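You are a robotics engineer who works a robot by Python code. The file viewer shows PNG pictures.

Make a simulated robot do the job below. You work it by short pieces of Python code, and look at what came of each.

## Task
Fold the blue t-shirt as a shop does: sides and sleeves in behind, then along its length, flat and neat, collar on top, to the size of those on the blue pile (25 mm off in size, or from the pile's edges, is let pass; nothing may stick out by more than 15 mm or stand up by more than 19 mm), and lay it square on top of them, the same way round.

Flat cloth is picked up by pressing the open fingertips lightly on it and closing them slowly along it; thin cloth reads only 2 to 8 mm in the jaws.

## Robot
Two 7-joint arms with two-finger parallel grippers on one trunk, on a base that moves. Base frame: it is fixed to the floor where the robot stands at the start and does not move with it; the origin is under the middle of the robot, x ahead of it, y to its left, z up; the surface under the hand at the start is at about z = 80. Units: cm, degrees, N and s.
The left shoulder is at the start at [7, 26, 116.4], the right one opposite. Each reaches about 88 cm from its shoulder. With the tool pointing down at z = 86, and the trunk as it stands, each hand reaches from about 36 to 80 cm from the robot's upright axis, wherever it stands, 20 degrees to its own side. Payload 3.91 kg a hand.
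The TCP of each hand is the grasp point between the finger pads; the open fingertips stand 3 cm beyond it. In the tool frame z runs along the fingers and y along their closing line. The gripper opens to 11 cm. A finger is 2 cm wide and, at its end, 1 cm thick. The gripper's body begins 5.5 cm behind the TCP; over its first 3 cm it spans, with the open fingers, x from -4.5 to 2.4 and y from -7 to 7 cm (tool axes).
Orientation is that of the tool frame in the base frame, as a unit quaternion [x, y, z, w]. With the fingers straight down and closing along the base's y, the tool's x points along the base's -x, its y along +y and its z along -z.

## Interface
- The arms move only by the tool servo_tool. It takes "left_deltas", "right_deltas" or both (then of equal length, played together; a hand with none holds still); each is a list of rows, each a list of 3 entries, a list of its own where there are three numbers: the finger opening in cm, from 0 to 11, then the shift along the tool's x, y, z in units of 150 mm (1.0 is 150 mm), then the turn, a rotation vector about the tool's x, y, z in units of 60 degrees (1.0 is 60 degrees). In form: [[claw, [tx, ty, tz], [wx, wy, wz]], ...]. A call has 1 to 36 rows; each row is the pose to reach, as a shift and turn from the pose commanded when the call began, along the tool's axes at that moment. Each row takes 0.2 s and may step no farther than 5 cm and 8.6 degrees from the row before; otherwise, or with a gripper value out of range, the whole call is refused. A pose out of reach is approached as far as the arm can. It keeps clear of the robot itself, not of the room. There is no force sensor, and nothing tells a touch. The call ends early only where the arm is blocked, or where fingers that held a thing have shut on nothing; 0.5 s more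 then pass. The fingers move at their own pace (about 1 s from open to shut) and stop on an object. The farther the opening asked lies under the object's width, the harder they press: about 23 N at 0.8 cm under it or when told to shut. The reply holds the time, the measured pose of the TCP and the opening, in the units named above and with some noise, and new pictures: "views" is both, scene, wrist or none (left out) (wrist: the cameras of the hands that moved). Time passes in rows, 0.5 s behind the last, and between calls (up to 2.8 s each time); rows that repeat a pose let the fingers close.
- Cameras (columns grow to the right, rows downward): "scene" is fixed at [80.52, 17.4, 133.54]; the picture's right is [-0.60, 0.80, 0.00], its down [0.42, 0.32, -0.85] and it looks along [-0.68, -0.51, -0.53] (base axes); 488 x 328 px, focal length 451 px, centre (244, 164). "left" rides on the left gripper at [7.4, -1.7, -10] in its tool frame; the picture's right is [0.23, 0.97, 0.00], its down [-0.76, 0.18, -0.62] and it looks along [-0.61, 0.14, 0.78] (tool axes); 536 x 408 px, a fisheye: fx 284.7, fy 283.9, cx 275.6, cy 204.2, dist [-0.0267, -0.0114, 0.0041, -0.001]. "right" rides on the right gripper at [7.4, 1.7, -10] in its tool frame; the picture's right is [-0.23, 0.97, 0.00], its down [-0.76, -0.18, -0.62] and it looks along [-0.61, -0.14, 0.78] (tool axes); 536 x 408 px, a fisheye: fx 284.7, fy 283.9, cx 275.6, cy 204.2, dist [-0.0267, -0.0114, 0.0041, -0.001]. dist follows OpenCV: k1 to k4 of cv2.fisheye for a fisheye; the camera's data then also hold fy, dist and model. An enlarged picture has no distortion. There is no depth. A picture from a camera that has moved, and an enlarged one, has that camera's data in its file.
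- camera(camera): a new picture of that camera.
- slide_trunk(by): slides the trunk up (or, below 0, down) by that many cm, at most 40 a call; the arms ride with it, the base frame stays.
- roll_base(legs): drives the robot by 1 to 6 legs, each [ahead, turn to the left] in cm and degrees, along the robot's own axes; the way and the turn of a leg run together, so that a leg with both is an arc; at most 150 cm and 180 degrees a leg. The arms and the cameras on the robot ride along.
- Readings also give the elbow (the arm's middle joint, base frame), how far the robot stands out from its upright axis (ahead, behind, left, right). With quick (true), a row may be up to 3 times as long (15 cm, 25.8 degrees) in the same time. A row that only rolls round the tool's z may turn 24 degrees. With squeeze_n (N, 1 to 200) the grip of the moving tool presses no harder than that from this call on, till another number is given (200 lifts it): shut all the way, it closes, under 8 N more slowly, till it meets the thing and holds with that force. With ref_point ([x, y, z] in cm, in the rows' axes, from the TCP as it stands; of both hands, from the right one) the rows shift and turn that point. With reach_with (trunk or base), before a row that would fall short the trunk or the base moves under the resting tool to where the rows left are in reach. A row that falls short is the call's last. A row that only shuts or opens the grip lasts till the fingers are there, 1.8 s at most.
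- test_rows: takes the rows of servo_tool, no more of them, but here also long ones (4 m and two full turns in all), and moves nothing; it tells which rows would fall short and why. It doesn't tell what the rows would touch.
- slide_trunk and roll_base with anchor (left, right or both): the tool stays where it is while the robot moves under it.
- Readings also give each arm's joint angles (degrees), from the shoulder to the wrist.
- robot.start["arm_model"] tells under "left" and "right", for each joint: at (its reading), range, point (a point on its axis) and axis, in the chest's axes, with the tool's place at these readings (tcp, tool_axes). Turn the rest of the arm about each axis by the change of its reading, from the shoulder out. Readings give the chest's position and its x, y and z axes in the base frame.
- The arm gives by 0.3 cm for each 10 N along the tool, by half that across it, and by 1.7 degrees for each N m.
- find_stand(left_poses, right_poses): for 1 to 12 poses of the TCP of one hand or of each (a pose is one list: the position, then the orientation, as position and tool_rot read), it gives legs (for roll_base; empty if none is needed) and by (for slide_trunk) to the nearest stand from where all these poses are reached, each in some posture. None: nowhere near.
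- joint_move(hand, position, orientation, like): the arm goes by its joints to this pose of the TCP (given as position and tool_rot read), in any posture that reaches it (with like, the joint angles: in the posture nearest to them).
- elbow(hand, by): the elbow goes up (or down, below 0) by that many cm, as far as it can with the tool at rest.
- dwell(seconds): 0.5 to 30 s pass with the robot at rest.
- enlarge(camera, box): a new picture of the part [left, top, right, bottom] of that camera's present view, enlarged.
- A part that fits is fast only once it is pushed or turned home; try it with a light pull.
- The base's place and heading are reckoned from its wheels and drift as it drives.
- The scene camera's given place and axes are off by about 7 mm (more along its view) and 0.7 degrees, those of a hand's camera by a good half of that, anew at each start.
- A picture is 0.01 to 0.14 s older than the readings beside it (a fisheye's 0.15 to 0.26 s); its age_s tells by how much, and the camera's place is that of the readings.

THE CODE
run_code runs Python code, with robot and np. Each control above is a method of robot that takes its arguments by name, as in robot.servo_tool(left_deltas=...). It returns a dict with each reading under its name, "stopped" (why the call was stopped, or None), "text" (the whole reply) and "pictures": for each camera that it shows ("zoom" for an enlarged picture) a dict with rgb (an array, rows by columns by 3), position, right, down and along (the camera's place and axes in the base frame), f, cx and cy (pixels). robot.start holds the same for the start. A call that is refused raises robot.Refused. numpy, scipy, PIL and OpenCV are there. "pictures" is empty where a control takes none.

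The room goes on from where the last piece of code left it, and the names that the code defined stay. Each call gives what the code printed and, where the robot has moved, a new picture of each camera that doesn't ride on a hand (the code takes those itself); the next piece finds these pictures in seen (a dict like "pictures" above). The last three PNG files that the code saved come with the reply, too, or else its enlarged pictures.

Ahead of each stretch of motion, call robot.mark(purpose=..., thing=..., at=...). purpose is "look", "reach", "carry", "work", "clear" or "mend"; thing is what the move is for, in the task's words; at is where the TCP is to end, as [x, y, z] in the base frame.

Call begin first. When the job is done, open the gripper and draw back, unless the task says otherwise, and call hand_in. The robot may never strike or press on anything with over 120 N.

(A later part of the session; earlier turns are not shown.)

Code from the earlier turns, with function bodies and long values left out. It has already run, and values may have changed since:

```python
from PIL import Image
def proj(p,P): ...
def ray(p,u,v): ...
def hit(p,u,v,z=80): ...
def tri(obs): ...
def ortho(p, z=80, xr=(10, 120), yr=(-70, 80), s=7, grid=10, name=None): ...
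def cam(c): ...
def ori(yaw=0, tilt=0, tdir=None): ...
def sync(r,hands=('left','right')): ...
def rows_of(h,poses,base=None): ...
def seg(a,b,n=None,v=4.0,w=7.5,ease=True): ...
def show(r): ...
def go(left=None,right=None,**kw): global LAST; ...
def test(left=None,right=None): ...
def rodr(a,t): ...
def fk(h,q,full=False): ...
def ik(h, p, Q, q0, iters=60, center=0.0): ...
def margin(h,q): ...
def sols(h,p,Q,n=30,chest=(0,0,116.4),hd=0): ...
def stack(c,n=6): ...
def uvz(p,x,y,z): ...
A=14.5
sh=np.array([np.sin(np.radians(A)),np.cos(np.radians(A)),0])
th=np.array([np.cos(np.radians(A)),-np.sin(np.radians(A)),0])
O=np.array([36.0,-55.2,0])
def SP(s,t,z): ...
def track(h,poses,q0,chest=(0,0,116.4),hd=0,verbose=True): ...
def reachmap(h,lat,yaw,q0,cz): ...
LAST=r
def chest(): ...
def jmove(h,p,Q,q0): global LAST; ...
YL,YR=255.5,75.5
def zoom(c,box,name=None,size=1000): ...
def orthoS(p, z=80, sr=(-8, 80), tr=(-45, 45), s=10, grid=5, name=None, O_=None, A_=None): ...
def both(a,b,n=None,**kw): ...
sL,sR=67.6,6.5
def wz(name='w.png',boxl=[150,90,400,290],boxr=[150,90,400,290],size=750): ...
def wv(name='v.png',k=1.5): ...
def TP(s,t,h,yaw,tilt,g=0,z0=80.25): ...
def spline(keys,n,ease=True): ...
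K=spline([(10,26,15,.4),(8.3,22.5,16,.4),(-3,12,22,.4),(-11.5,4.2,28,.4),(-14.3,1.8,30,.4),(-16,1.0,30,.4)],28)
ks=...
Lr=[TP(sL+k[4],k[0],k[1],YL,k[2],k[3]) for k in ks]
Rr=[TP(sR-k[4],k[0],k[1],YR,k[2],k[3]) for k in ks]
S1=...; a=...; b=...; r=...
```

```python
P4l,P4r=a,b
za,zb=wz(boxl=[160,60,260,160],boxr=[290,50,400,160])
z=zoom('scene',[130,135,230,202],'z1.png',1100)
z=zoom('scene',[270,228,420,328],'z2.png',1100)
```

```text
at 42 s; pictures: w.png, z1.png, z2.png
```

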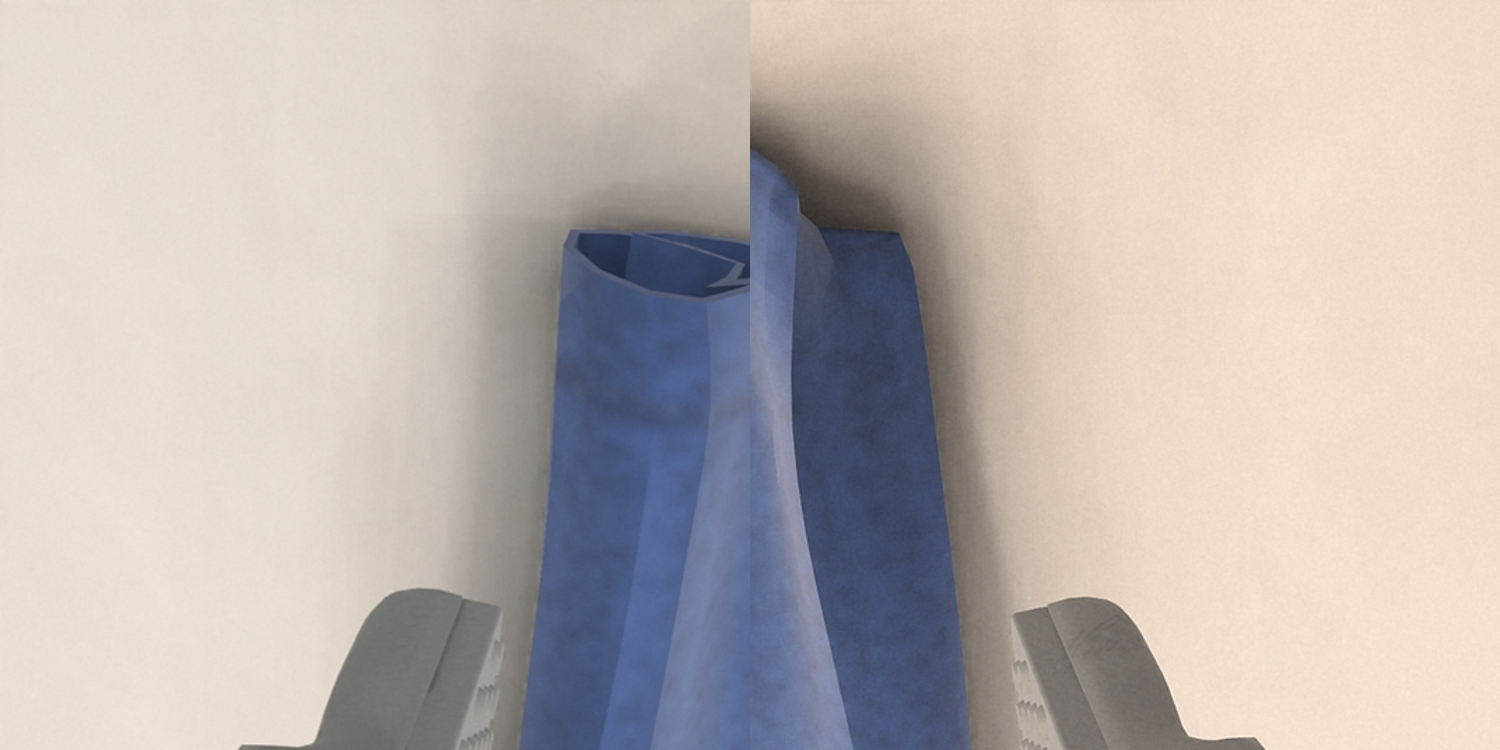

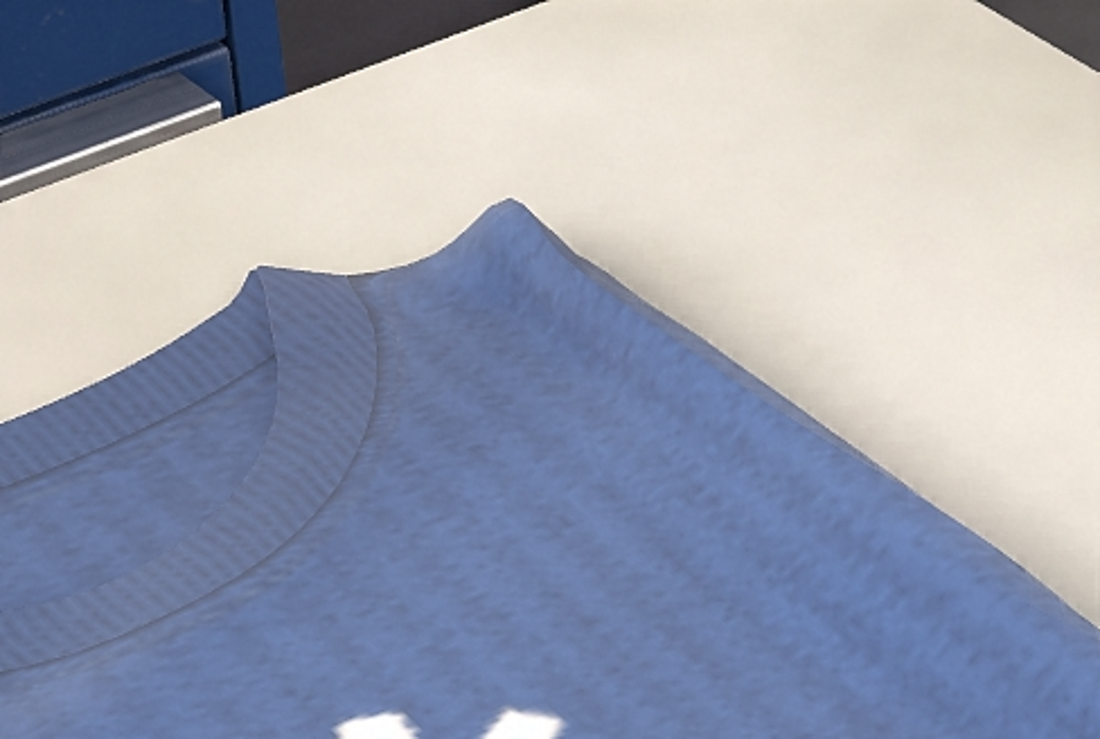

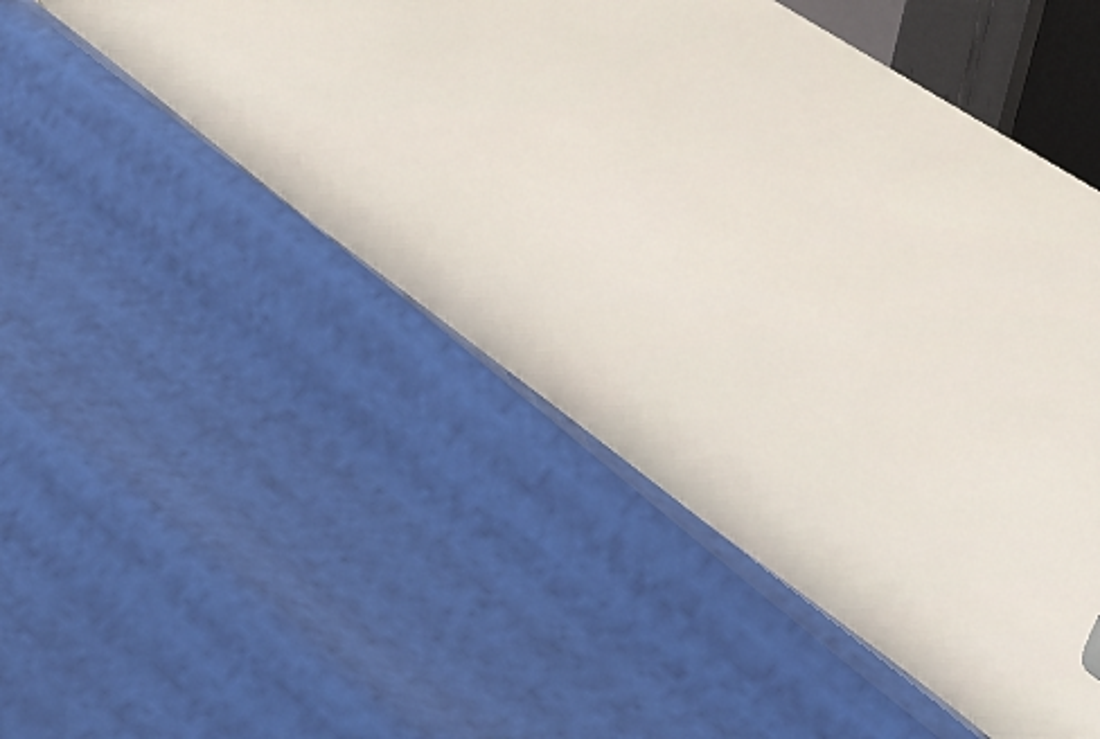

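```python
X,e=tri([(S1,176.4,153.2),(zb,40/750*536,185/750*536)]); print('peak',X,e,(X-O)@sh,(X-O)@th)
c0=np.array(LAST['chest position'])
for adv,cz in ((11,124.4),(11,118),(12.5,118)):
  print('==',adv,cz)
  for h,s,yaw in [('left',67.6,YL),('right',6.5,YR)]:
    ps=[TP(s,t,hh,yaw,tl)[:2] for t,hh,tl in [(0,9,0),(9.1,0,0),(-3,13,-10),(-14.5,25,-20),(-3,12,-22),(9.4,1,-22),(11,4,-15)]]
    o=track(h,ps,LAST[h+'_joint angles'],chest=(c0[0]+adv*th[0],c0[1]+adv*th[1],cz),hd=-14.6,verbose=False)
    print(h,[(round(margin(h,q)),round(q[3]),round(e,1)) for q,e in o])
```

```text
peak [ 19.92 -47.79  81.5 ] [array([-1.6, -0. ]), array([19.2,  8.1])] 3.1498038718165975 -17.426147509161556
== 11 124.4
left [(15, 112, np.float64(0.0)), (17, 79, np.float64(0.0)), (14, 113, np.float64(0.0)), (11, 133, np.float64(0.0)), (13, 100, np.float64(0.0)), (9, 40, np.float64(0.0)), (11, 53, np.float64(0.0))]
right [(13, 108, np.float64(0.0)), (17, 75, np.float64(0.0)), (10, 109, np.float64(0.0)), (4, 129, np.float64(0.0)), (8, 95, np.float64(0.0)), (0, 35, np.float64(0.1)), (9, 45, np.float64(0.0))]
== 11 118
left [(15, 116, np.float64(0.0)), (16, 86, np.float64(0.0)), (14, 115, np.float64(0.0)), (13, 131, np.float64(0.0)), (13, 103, np.float64(0.0)), (10, 51, np.float64(0.0)), (11, 61, np.float64(0.0))]
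right [(10, 112, np.float64(0.0)), (14, 82, np.float64(0.0)), (8, 111, np.float64(0.0)), (2, 127, np.float64(0.0)), (7, 99, np.float64(0.0)), (5, 44, np.float64(0.0)), (7, 54, np.float64(0.0))]
== 12.5 118
left [(14, 119, np.float64(0.0)), (16, 91, np.float64(0.0)), (14, 119, np.float64(0.0)), (9, 135, np.float64(0.0)), (13, 107, np.float64(0.0)), (10, 59, np.float64(0.0)), (11, 67, np.float64(0.0))]
right [(10, 116, np.float64(0.0)), (14, 87, np.float64(0.0)), (8, 114, np.float64(0.0)), (1, 131, np.float64(0.0)), (7, 103, np.float64(0.0)), (7, 52, np.float64(0.0)), (8, 62, np.float64(0.0))]
at 42 s; pictures: none, as the robot has not moved
```

```python
tF=9.1
robot.mark(purpose='reach',thing='blue t-shirt, far side fold line',at=[float(x) for x in SP(sL,tF,83.2)])
r=robot.roll_base(legs=[[12,0]]); LAST=r; show(r); sync(r)
m=both(TP(sL,tF,5.5,YL,0,4.2),TP(sR+.3,tF,5.5,YR,0,4.2))
r=go(**m)
a=stack('left',3);b=stack('right',3); P5l,P5r=a,b
Image.fromarray(np.hstack([orthoS(a,z=80.3,sr=(50,80),tr=(-22,36),s=15),orthoS(b,z=80.3,sr=(-5,35),tr=(-22,36),s=15)])).save('o.png')
a,b=wv()
```

```text
t 44.2 stopped None
  left [47.71, 11.5, 92.19] [0.784, 0.607, 0.082, 0.104] g 5.95 J [99.0, 34.1, -121.2, 137.3, -68.9, -28.5, 99.6] el [52.1, 31.51, 127.8]
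  right [32.3, -47.61, 92.16] [-0.606, 0.784, -0.104, 0.079] g 5.96 J [101.5, 60.0, -122.9, 133.0, -63.3, -25.0, 67.2] el [14.6, -64.6, 126.8]
  base [2.3, -2.05, -15.1] chest [2.09, -1.87, 124.28]
t 46.1 stopped None
  left [61.88, 7.94, 88.66] [0.792, 0.611, -0.003, -0.001] g 4.15 J [94.8, 27.6, -118.9, 90.4, -63.3, 4.5, 62.8] el [53.1, 27.3, 125.6]
  right [46.66, -50.81, 88.69] [-0.612, 0.791, 0.0, 0.0] g 4.18 J [96.0, 39.3, -121.5, 87.2, -62.5, 5.9, 47.8] el [26.6, -57.9, 125.8]
  base [2.29, -2.04, -15.1] chest [2.28, -1.86, 124.14]
at 46 s; pictures: scene, o.png, v.png
```

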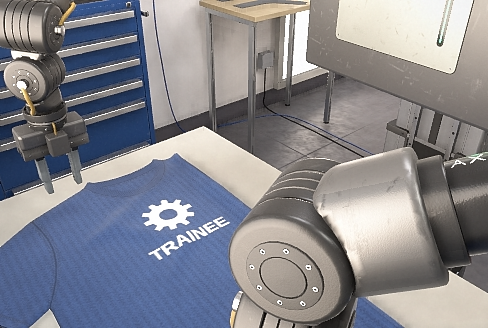

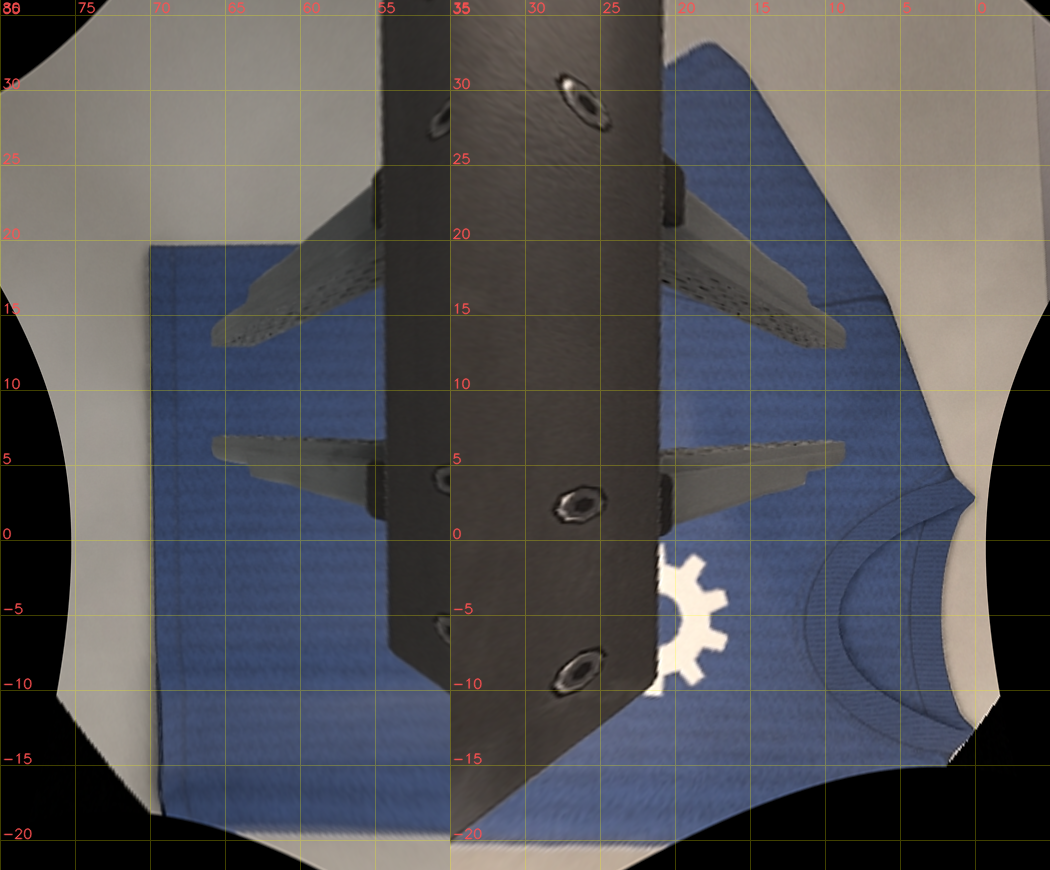

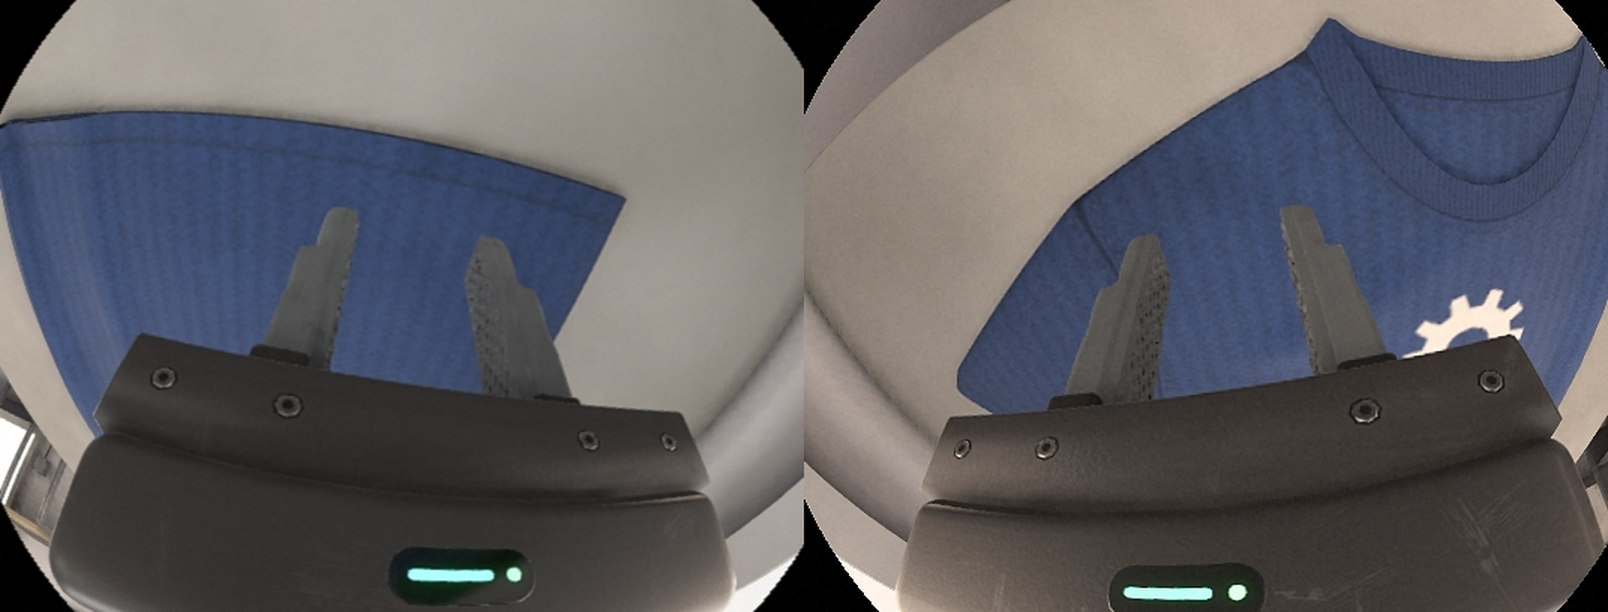

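```python
tF=9.6; sR2=6.8
m=both((SP(sL,tF,83.9),ori(YL),4.2),(SP(sR2,tF,83.9),ori(YR),4.2),n=4)
for z in (83.35,83.02):
    m['left'].append((SP(sL,tF,z),ori(YL),4.2)); m['right'].append((SP(sR2,tF,z),ori(YR),4.2))
r=go(**m)
if min(r['left_position'][2],r['right_position'][2])>83.12:
    robot.mark(purpose='work',thing='blue t-shirt, pinch the far fold line',at=[float(x) for x in SP(sL,tF,83.02)])
    gs=[3.6,3.0,2.4,1.8,1.2,0]
    r=go(left=[(SP(sL,tF,83.02),ori(YL),g) for g in gs],right=[(SP(sR2,tF,83.02),ori(YR),g) for g in gs])
a,b=wz()
```

```text
t 47.8 stopped None
  left [62.32, 7.89, 83.31] [0.791, 0.612, -0.001, 0.001] g 4.15 J [88.5, 25.7, -119.9, 83.6, -59.4, 1.9, 59.0] el [53.2, 26.0, 121.7]
  right [47.08, -50.96, 83.24] [-0.612, 0.791, -0.001, 0.001] g 4.16 J [89.0, 36.9, -121.8, 80.3, -57.8, 4.3, 44.6] el [27.8, -56.8, 122.0]
  base [2.29, -2.04, -15.1] chest [2.06, -1.83, 124.17]
t 50.9 stopped None
  left [62.32, 7.84, 83.32] [0.79, 0.613, 0.002, 0.0] g 0.44 J [88.4, 25.6, -119.8, 83.8, -59.7, 1.5, 59.5] el [53.2, 26.0, 121.7]
  right [47.06, -50.92, 83.25] [-0.612, 0.791, 0.001, 0.001] g 0.41 J [88.9, 36.9, -121.6, 80.2, -58.0, 4.5, 44.5] el [27.8, -56.8, 121.9]
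  base [2.3, -2.04, -15.1] chest [2.07, -1.8, 124.15]
at 51 s; pictures: scene, w.png
```

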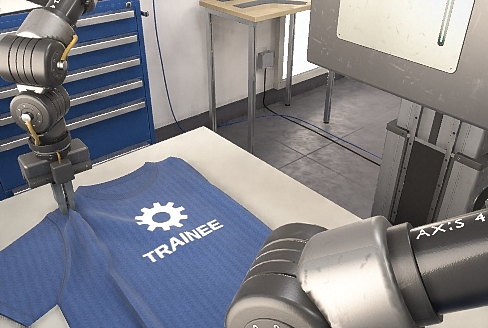

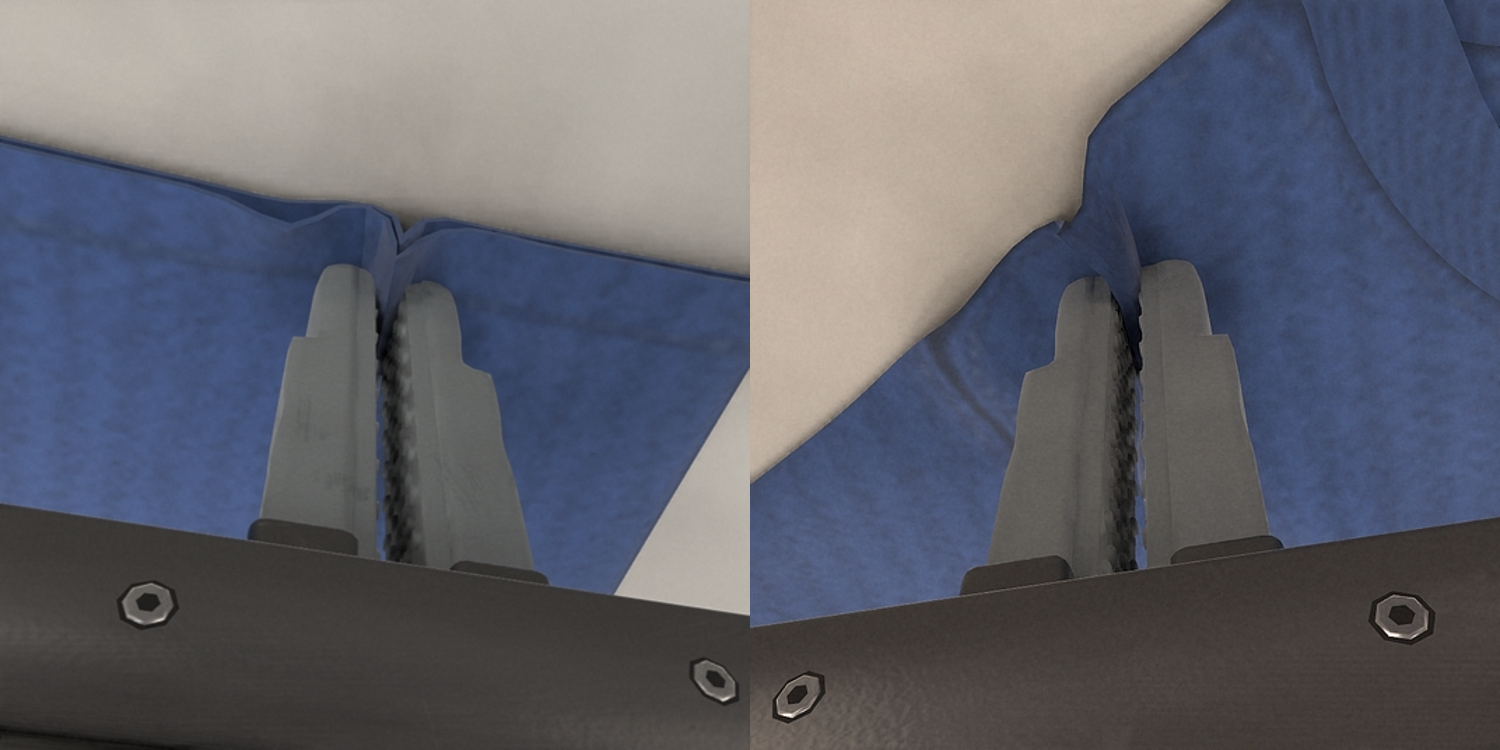

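```python
K=spline([(tF,0,0,0),(tF-1.6,3,0,.2),(-2.5,14,-10,.4),(-13.5,24.5,-20,.4)],20)
Lr=[TP(sL+k[3],k[0],k[1],YL,k[2]) for k in K]; Rr=[TP(sR2-k[3],k[0],k[1],YR,k[2]) for k in K]
r=robot.test_rows(left_deltas=rows_of('left',Lr),right_deltas=rows_of('right',Rr)); print(r['text'])
if 'every row' in r['text']:
    robot.mark(purpose='work',thing='blue t-shirt, fold the far side and sleeve in behind',at=[float(x) for x in Lr[-1][0]])
    r=go(left=Lr,right=Rr); a,b=wz(boxl=[100,20,450,300],boxr=[100,20,450,300]); z=zoom('scene',[60,60,400,328],'z1.png',1100)
```

```text
every row is in reach
t 55.4 stopped None
  left [41.03, 13.8, 107.51] [0.778, 0.604, -0.107, -0.137] g 0.43 J [119.1, 39.6, -110.4, 134.6, -72.1, 34.8, 94.3] el [47.9, 35.6, 138.4]
  right [25.63, -45.89, 107.57] [-0.602, 0.78, 0.138, -0.103] g 0.4 J [131.1, 52.2, -129.0, 130.0, -78.2, 34.1, 68.7] el [14.6, -61.4, 139.3]
  base [2.29, -2.04, -15.1] chest [2.2, -1.85, 124.27]
at 56 s; pictures: scene, w.png, z1.png
```

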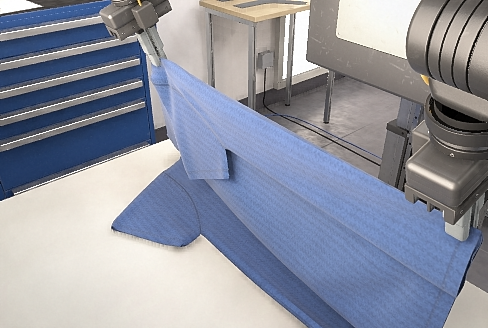

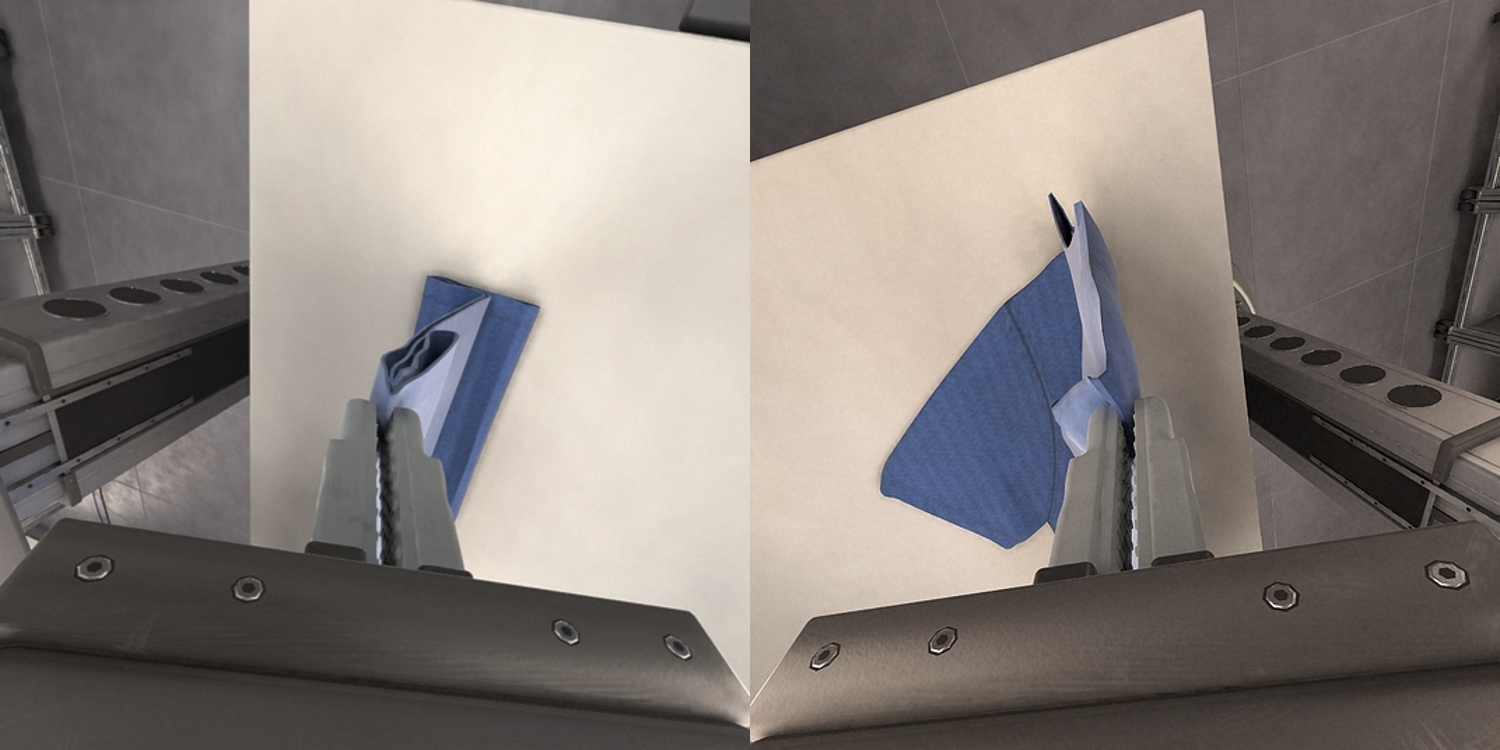

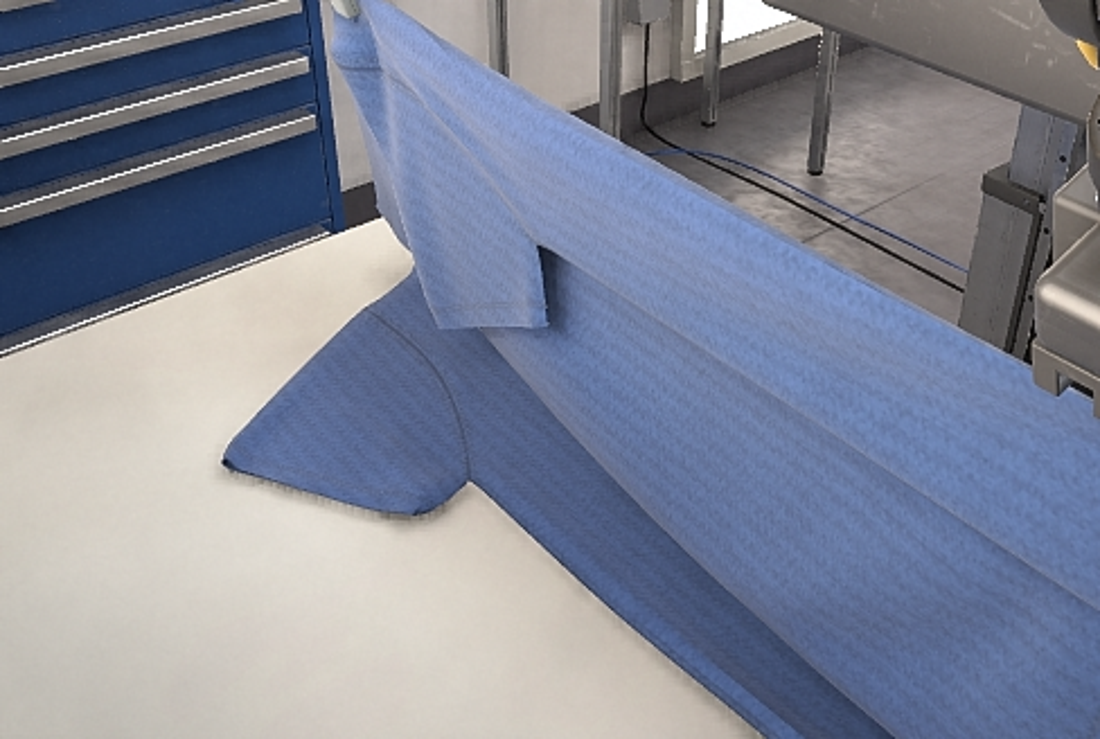

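```python
def st(X): return np.array([(X-O)@sh,(X-O)@th,X[2]]).round(1)
k=536/750
print('sleeve1 tip',st(hit(b,(883-750)*k,490*k,80.3)),'corner',st(hit(b,(1010-750)*k,548*k,80.3)),'seam',st(hit(b,(1003-750)*k,305*k,80.3)))
print('hem fold',st(hit(a,428*k,276*k,80.8)),'flap edge',st(hit(a,538*k,306*k,80.3)), 'body touches',st(hit(a,490*k,296*k,81)))
kz=z['rgb'].shape[1]/1100
print('scene tip1',st(hit(z,224*kz,462*kz,80.3)),'armpit1',st(hit(z,468*kz,482*kz,80.3)),'flap edge',st(hit(z,755*kz,735*kz,80.3)))
for u,v in ((440,328),(548,327),(540,246)):
    d=ray(z,u*kz,v*kz)
    print([st(z['position']+d*((O+t*th-z['position'])@th)/(d@th)) for t in (-13,-11,-9)])
za,zb=wz(boxl=[190,60,330,200],boxr=[230,20,370,160])
```

```text
sleeve1 tip [17.6  5.1 80.3] corner [29.9 -2.  80.3] seam [  6.1 -11.4  80.3]
hem fold [ 69.  -17.8  80.8] flap edge [69.4 -8.8 80.3] body touches [ 69.1 -12.5  81. ]
scene tip1 [17.   4.3 80.3] armpit1 [28.7 -7.2 80.3] flap edge [54.1 -7.7 80.3]
[array([ 16.7, -13. ,  83.5]), array([ 20.1, -11. ,  86.1]), array([23.5, -9. , 88.7])]
[array([ 29.8, -13. ,  90.5]), array([ 32.5, -11. ,  92.7]), array([35.2, -9. , 95. ])]
[array([ 29.1, -13. ,  96. ]), array([ 31.9, -11. ,  98. ]), array([34.7, -9. , 99.9])]
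at 59 s; pictures: w.png
```

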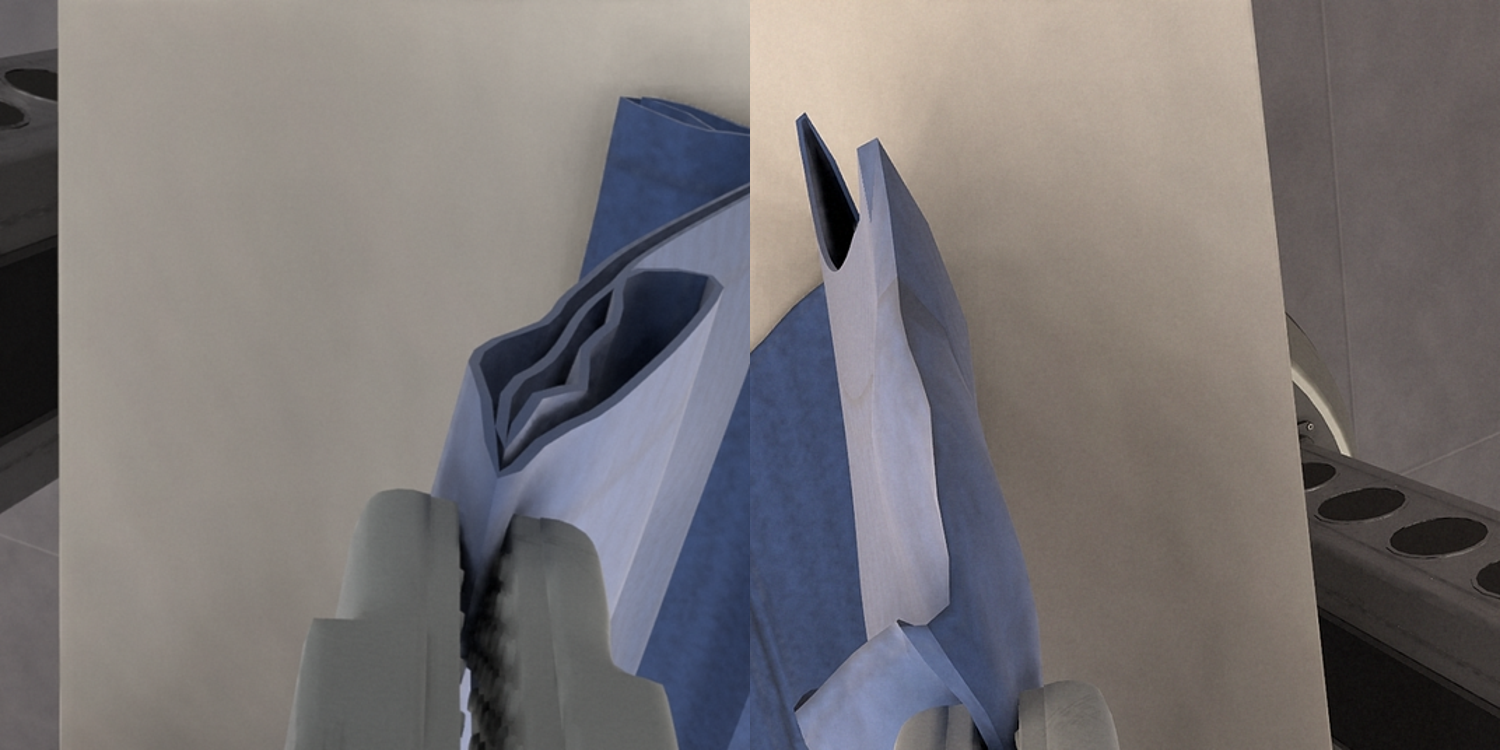

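```python
K=spline([(-13.5,24.5,-20,.4),(-12.5,22.2,-20,.4),(-2,12,-21,.4),(5.2,4.6,-22,.4),(7.6,2.2,-22,.4),(8.8,0.9,-22,.4)],28)
Lr=[TP(sL+k[3],k[0],k[1],YL,k[2]) for k in K]; Rr=[TP(sR2-k[3],k[0],k[1],YR,k[2]) for k in K]
r=robot.test_rows(left_deltas=rows_of('left',Lr),right_deltas=rows_of('right',Rr)); print(r['text'])
if 'every row' in r['text']:
    robot.mark(purpose='work',thing='blue t-shirt, fold the far side and sleeve in behind',at=[float(x) for x in Lr[-1][0]])
    r=go(left=Lr,right=Rr); a,b=wz(boxl=[60,20,410,300],boxr=[130,20,480,300]); z=zoom('scene',[0,120,300,328],'z1.png',1100)
```

```text
every row is in reach
t 68.2 stopped None
  left [62.71, 8.17, 83.91] [0.775, 0.602, -0.116, -0.151] g 0.43 J [88.2, 10.4, -134.3, 54.2, -67.4, 39.4, 44.4] el [53.1, 16.4, 120.8]
  right [47.26, -51.43, 83.9] [-0.603, 0.775, 0.151, -0.117] g 0.4 J [87.4, 17.5, -140.1, 47.2, -68.7, 42.7, 29.1] el [35.2, -47.3, 120.1]
  base [2.29, -2.04, -15.1] chest [2.19, -1.84, 124.12]
at 68 s; pictures: scene, w.png, z1.png
```

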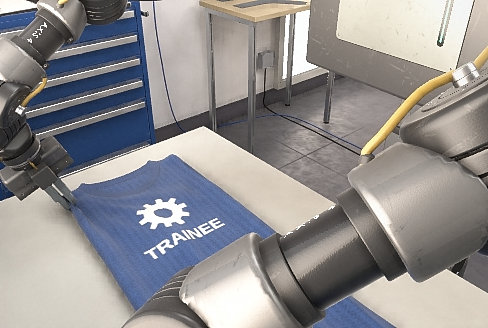

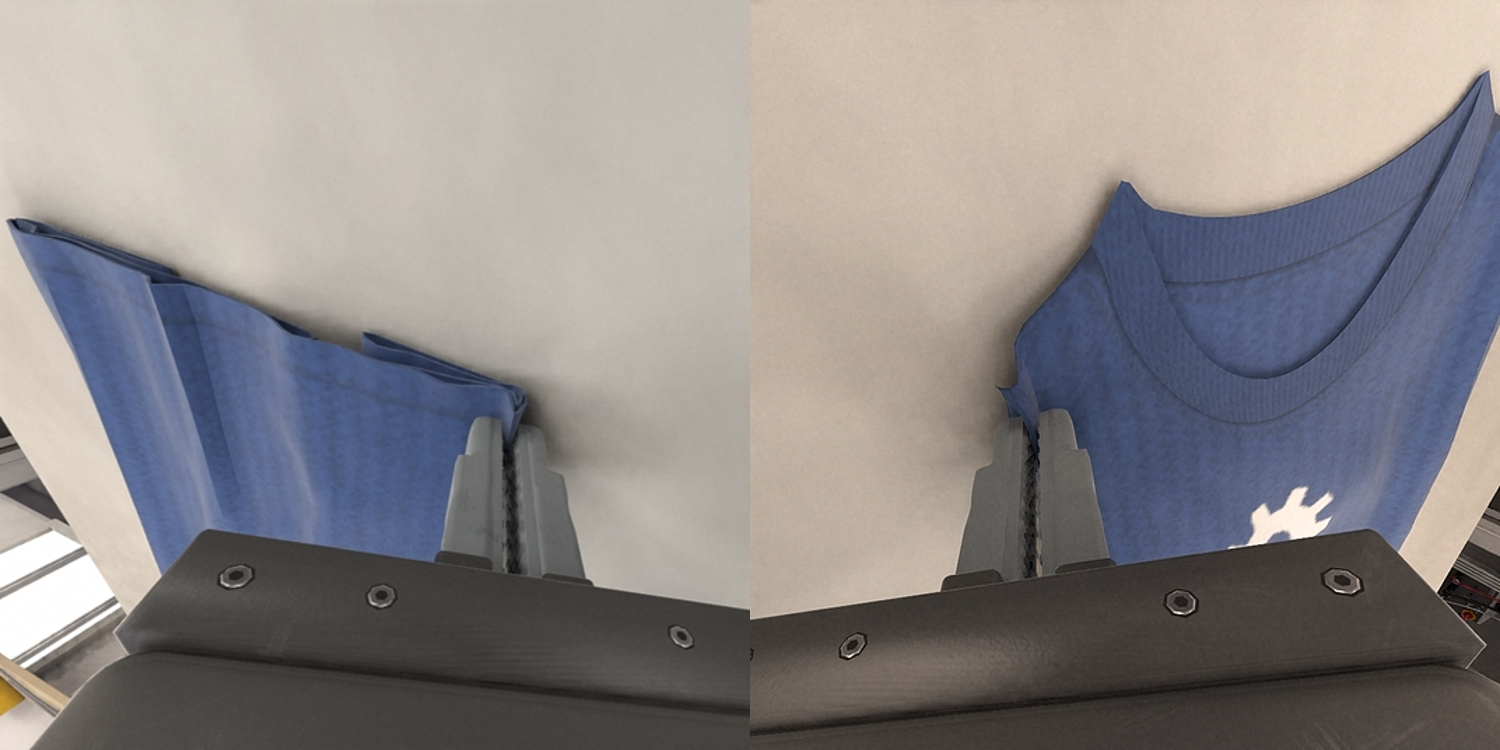

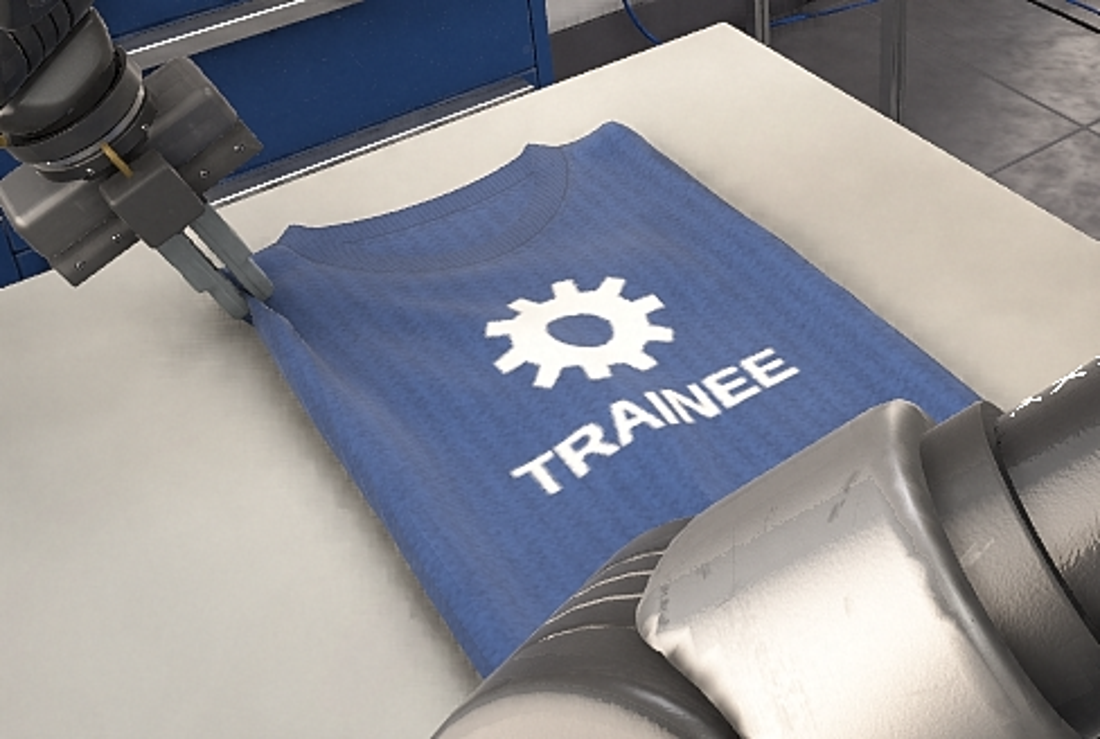

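```python
a=stack('left',3);b=stack('right',3)
Image.fromarray(np.hstack([orthoS(a,z=80.8,sr=(45,78),tr=(-24,16),s=20),orthoS(b,z=80.8,sr=(-5,30),tr=(-24,16),s=20)])).save('o.png')
z=zoom('left',[50,50,250,200],'z1.png',1100)
S2=stack('scene',3); orthoS(S2,z=80.8,sr=(-5,75),tr=(-25,20),s=15,name='o2.png')
```

```text
at 68 s; pictures: o.png, z1.png, o2.png
```

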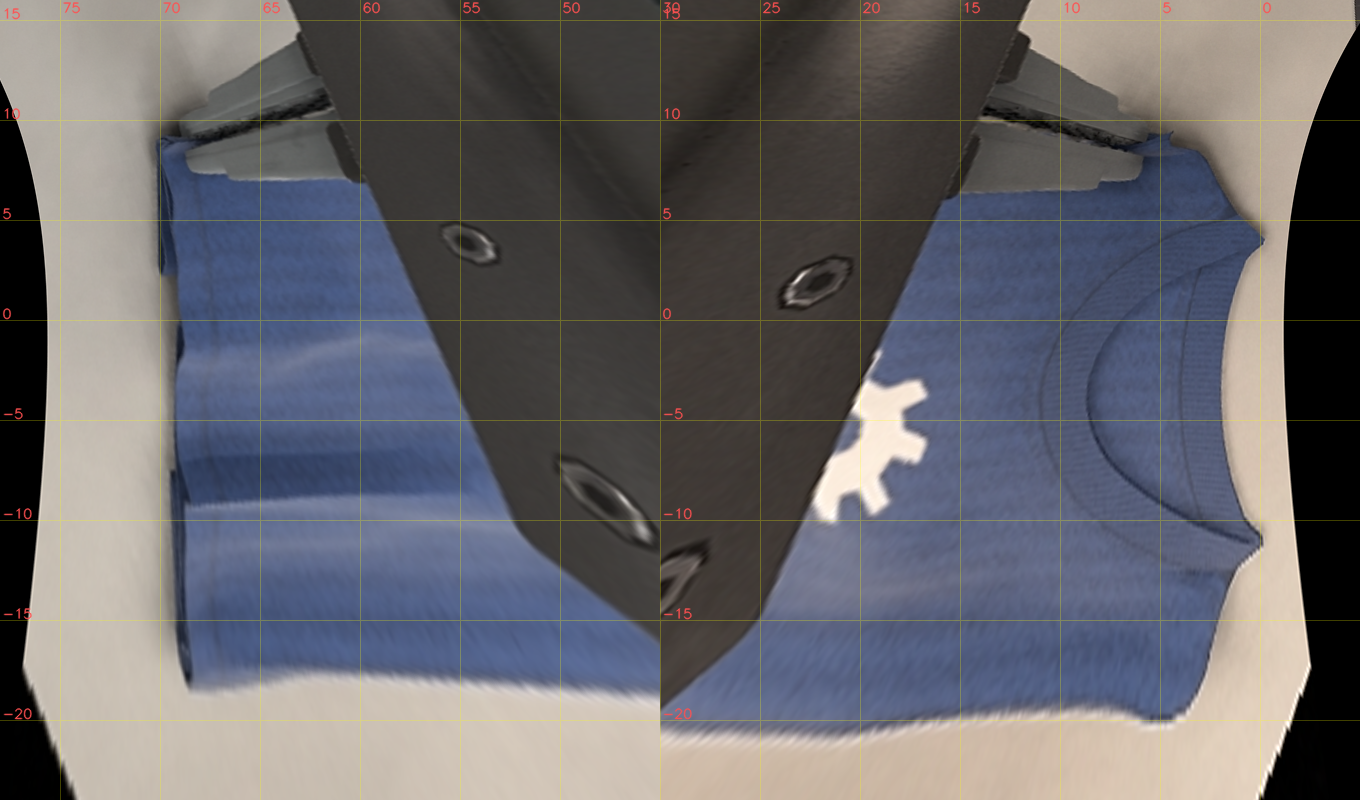

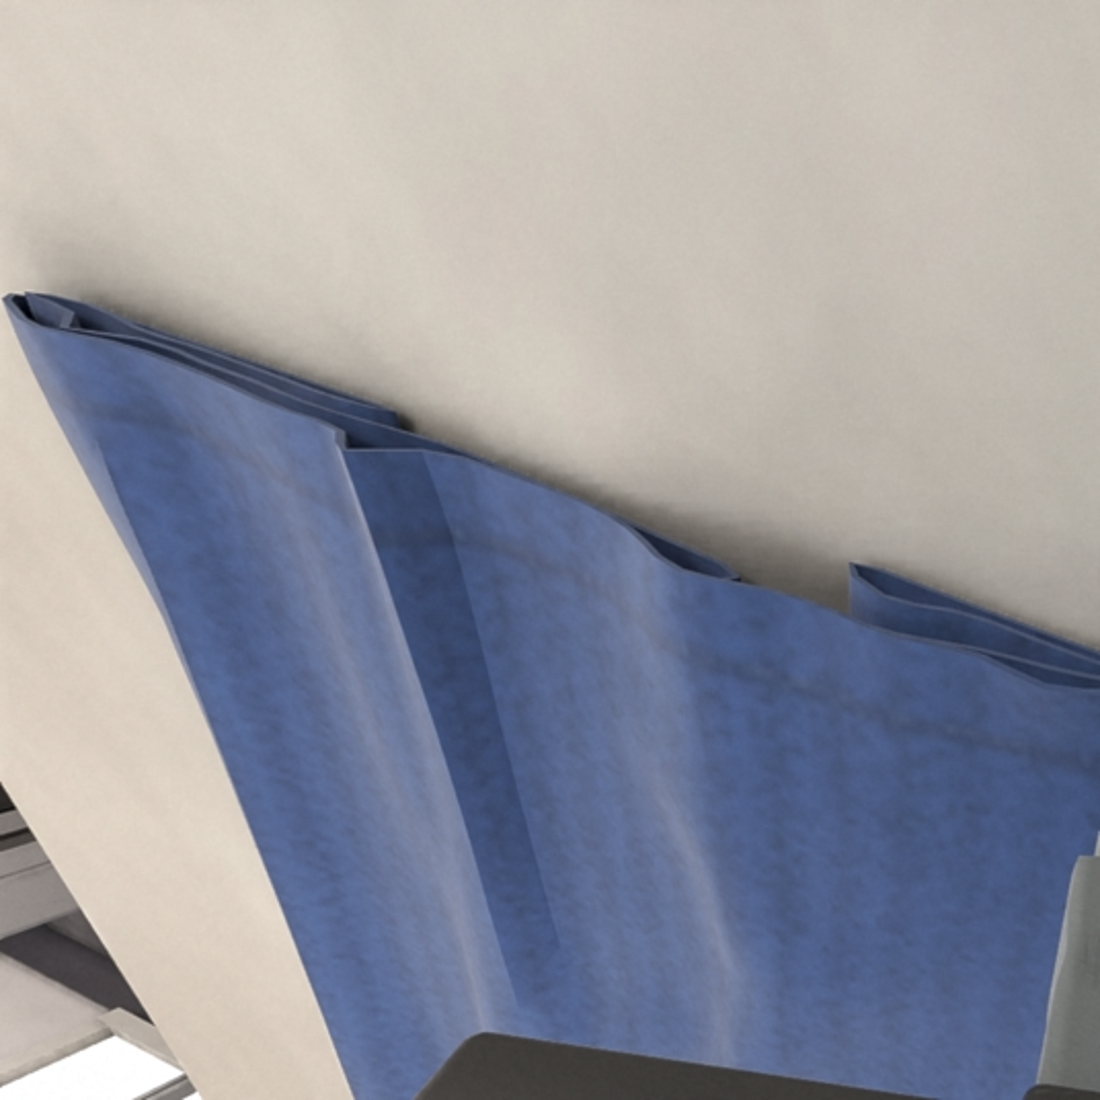

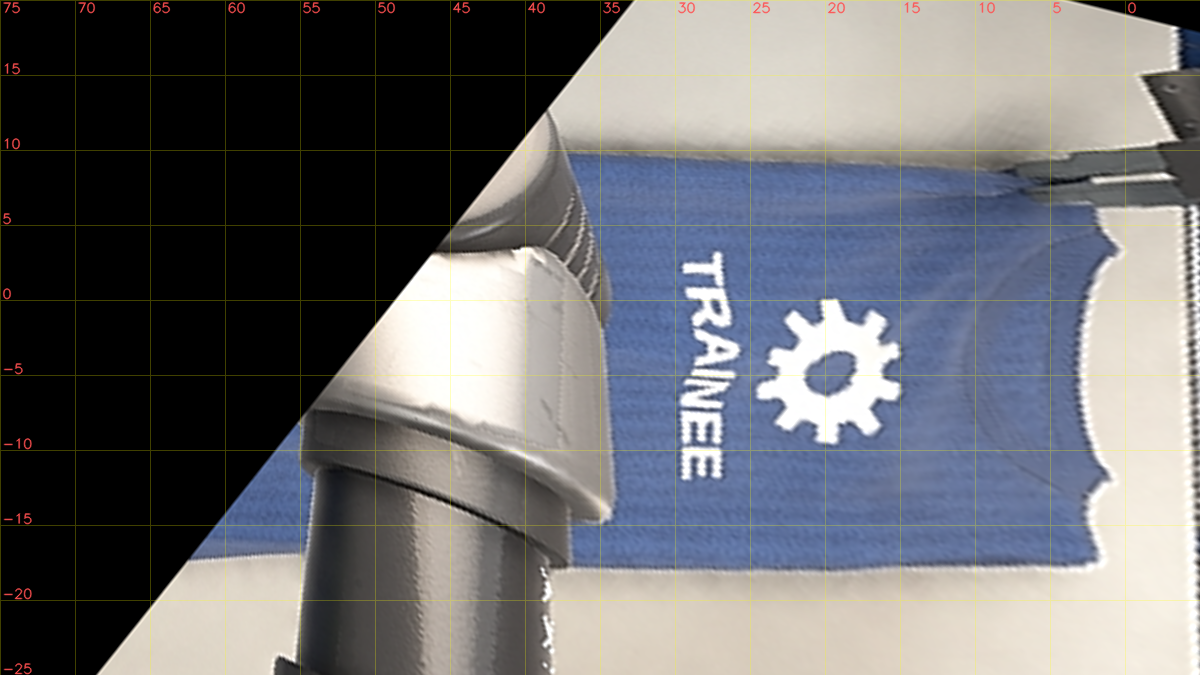

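```python
robot.mark(purpose='clear',thing='blue t-shirt, far fold',at=[float(x) for x in TP(sL-3,6,14,YL,0)[0]])
ks=[(9.1,1.05,-22,1.6,.3),(9.6,1.3,-22,2.6,.2),(10.1,1.6,-21,3.6,.2),(10.5,2.5,-19,4.5,.2),(10.6,4.2,-15,5,.1),(10,7,-10,5,-.3),(8.5,10.5,-5,5,-1.5),(6,14,0,5,-3)]
Lr=[TP(sL+k[4],k[0],k[1],YL,k[2],k[3]) for k in ks]; Rr=[TP(sR2-k[4],k[0],k[1],YR,k[2],k[3]) for k in ks]
r=robot.test_rows(left_deltas=rows_of('left',Lr),right_deltas=rows_of('right',Rr)); print(r['text'])
if 'every row' in r['text']:
    r=go(left=Lr,right=Rr)
    a=stack('left',3);b=stack('right',3);S3=stack('scene',3);P6l,P6r=a,b
    Image.fromarray(np.hstack([orthoS(a,z=80.8,sr=(38,76),tr=(-24,16),s=19),orthoS(b,z=80.8,sr=(-4,38),tr=(-24,16),s=19)])).save('o.png')
    wz(boxl=[60,0,360,240],boxr=[200,0,500,240])
    z=zoom('scene',[30,130,330,328],'z1.png',1100)
```

```text
every row is in reach
t 71.1 stopped None
  left [57.86, 5.87, 97.37] [0.79, 0.613, 0.0, -0.002] g 5.04 J [104.7, 27.7, -115.4, 103.8, -69.3, 8.5, 75.1] el [52.4, 27.4, 131.8]
  right [44.13, -47.18, 97.28] [-0.612, 0.791, 0.002, -0.002] g 5.05 J [107.0, 41.1, -119.9, 102.1, -69.5, 8.8, 58.9] el [24.9, -58.4, 131.6]
  base [2.29, -2.04, -15.1] chest [2.21, -1.86, 124.27]
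at 71 s; pictures: scene, o.png, w.png, z1.png
```

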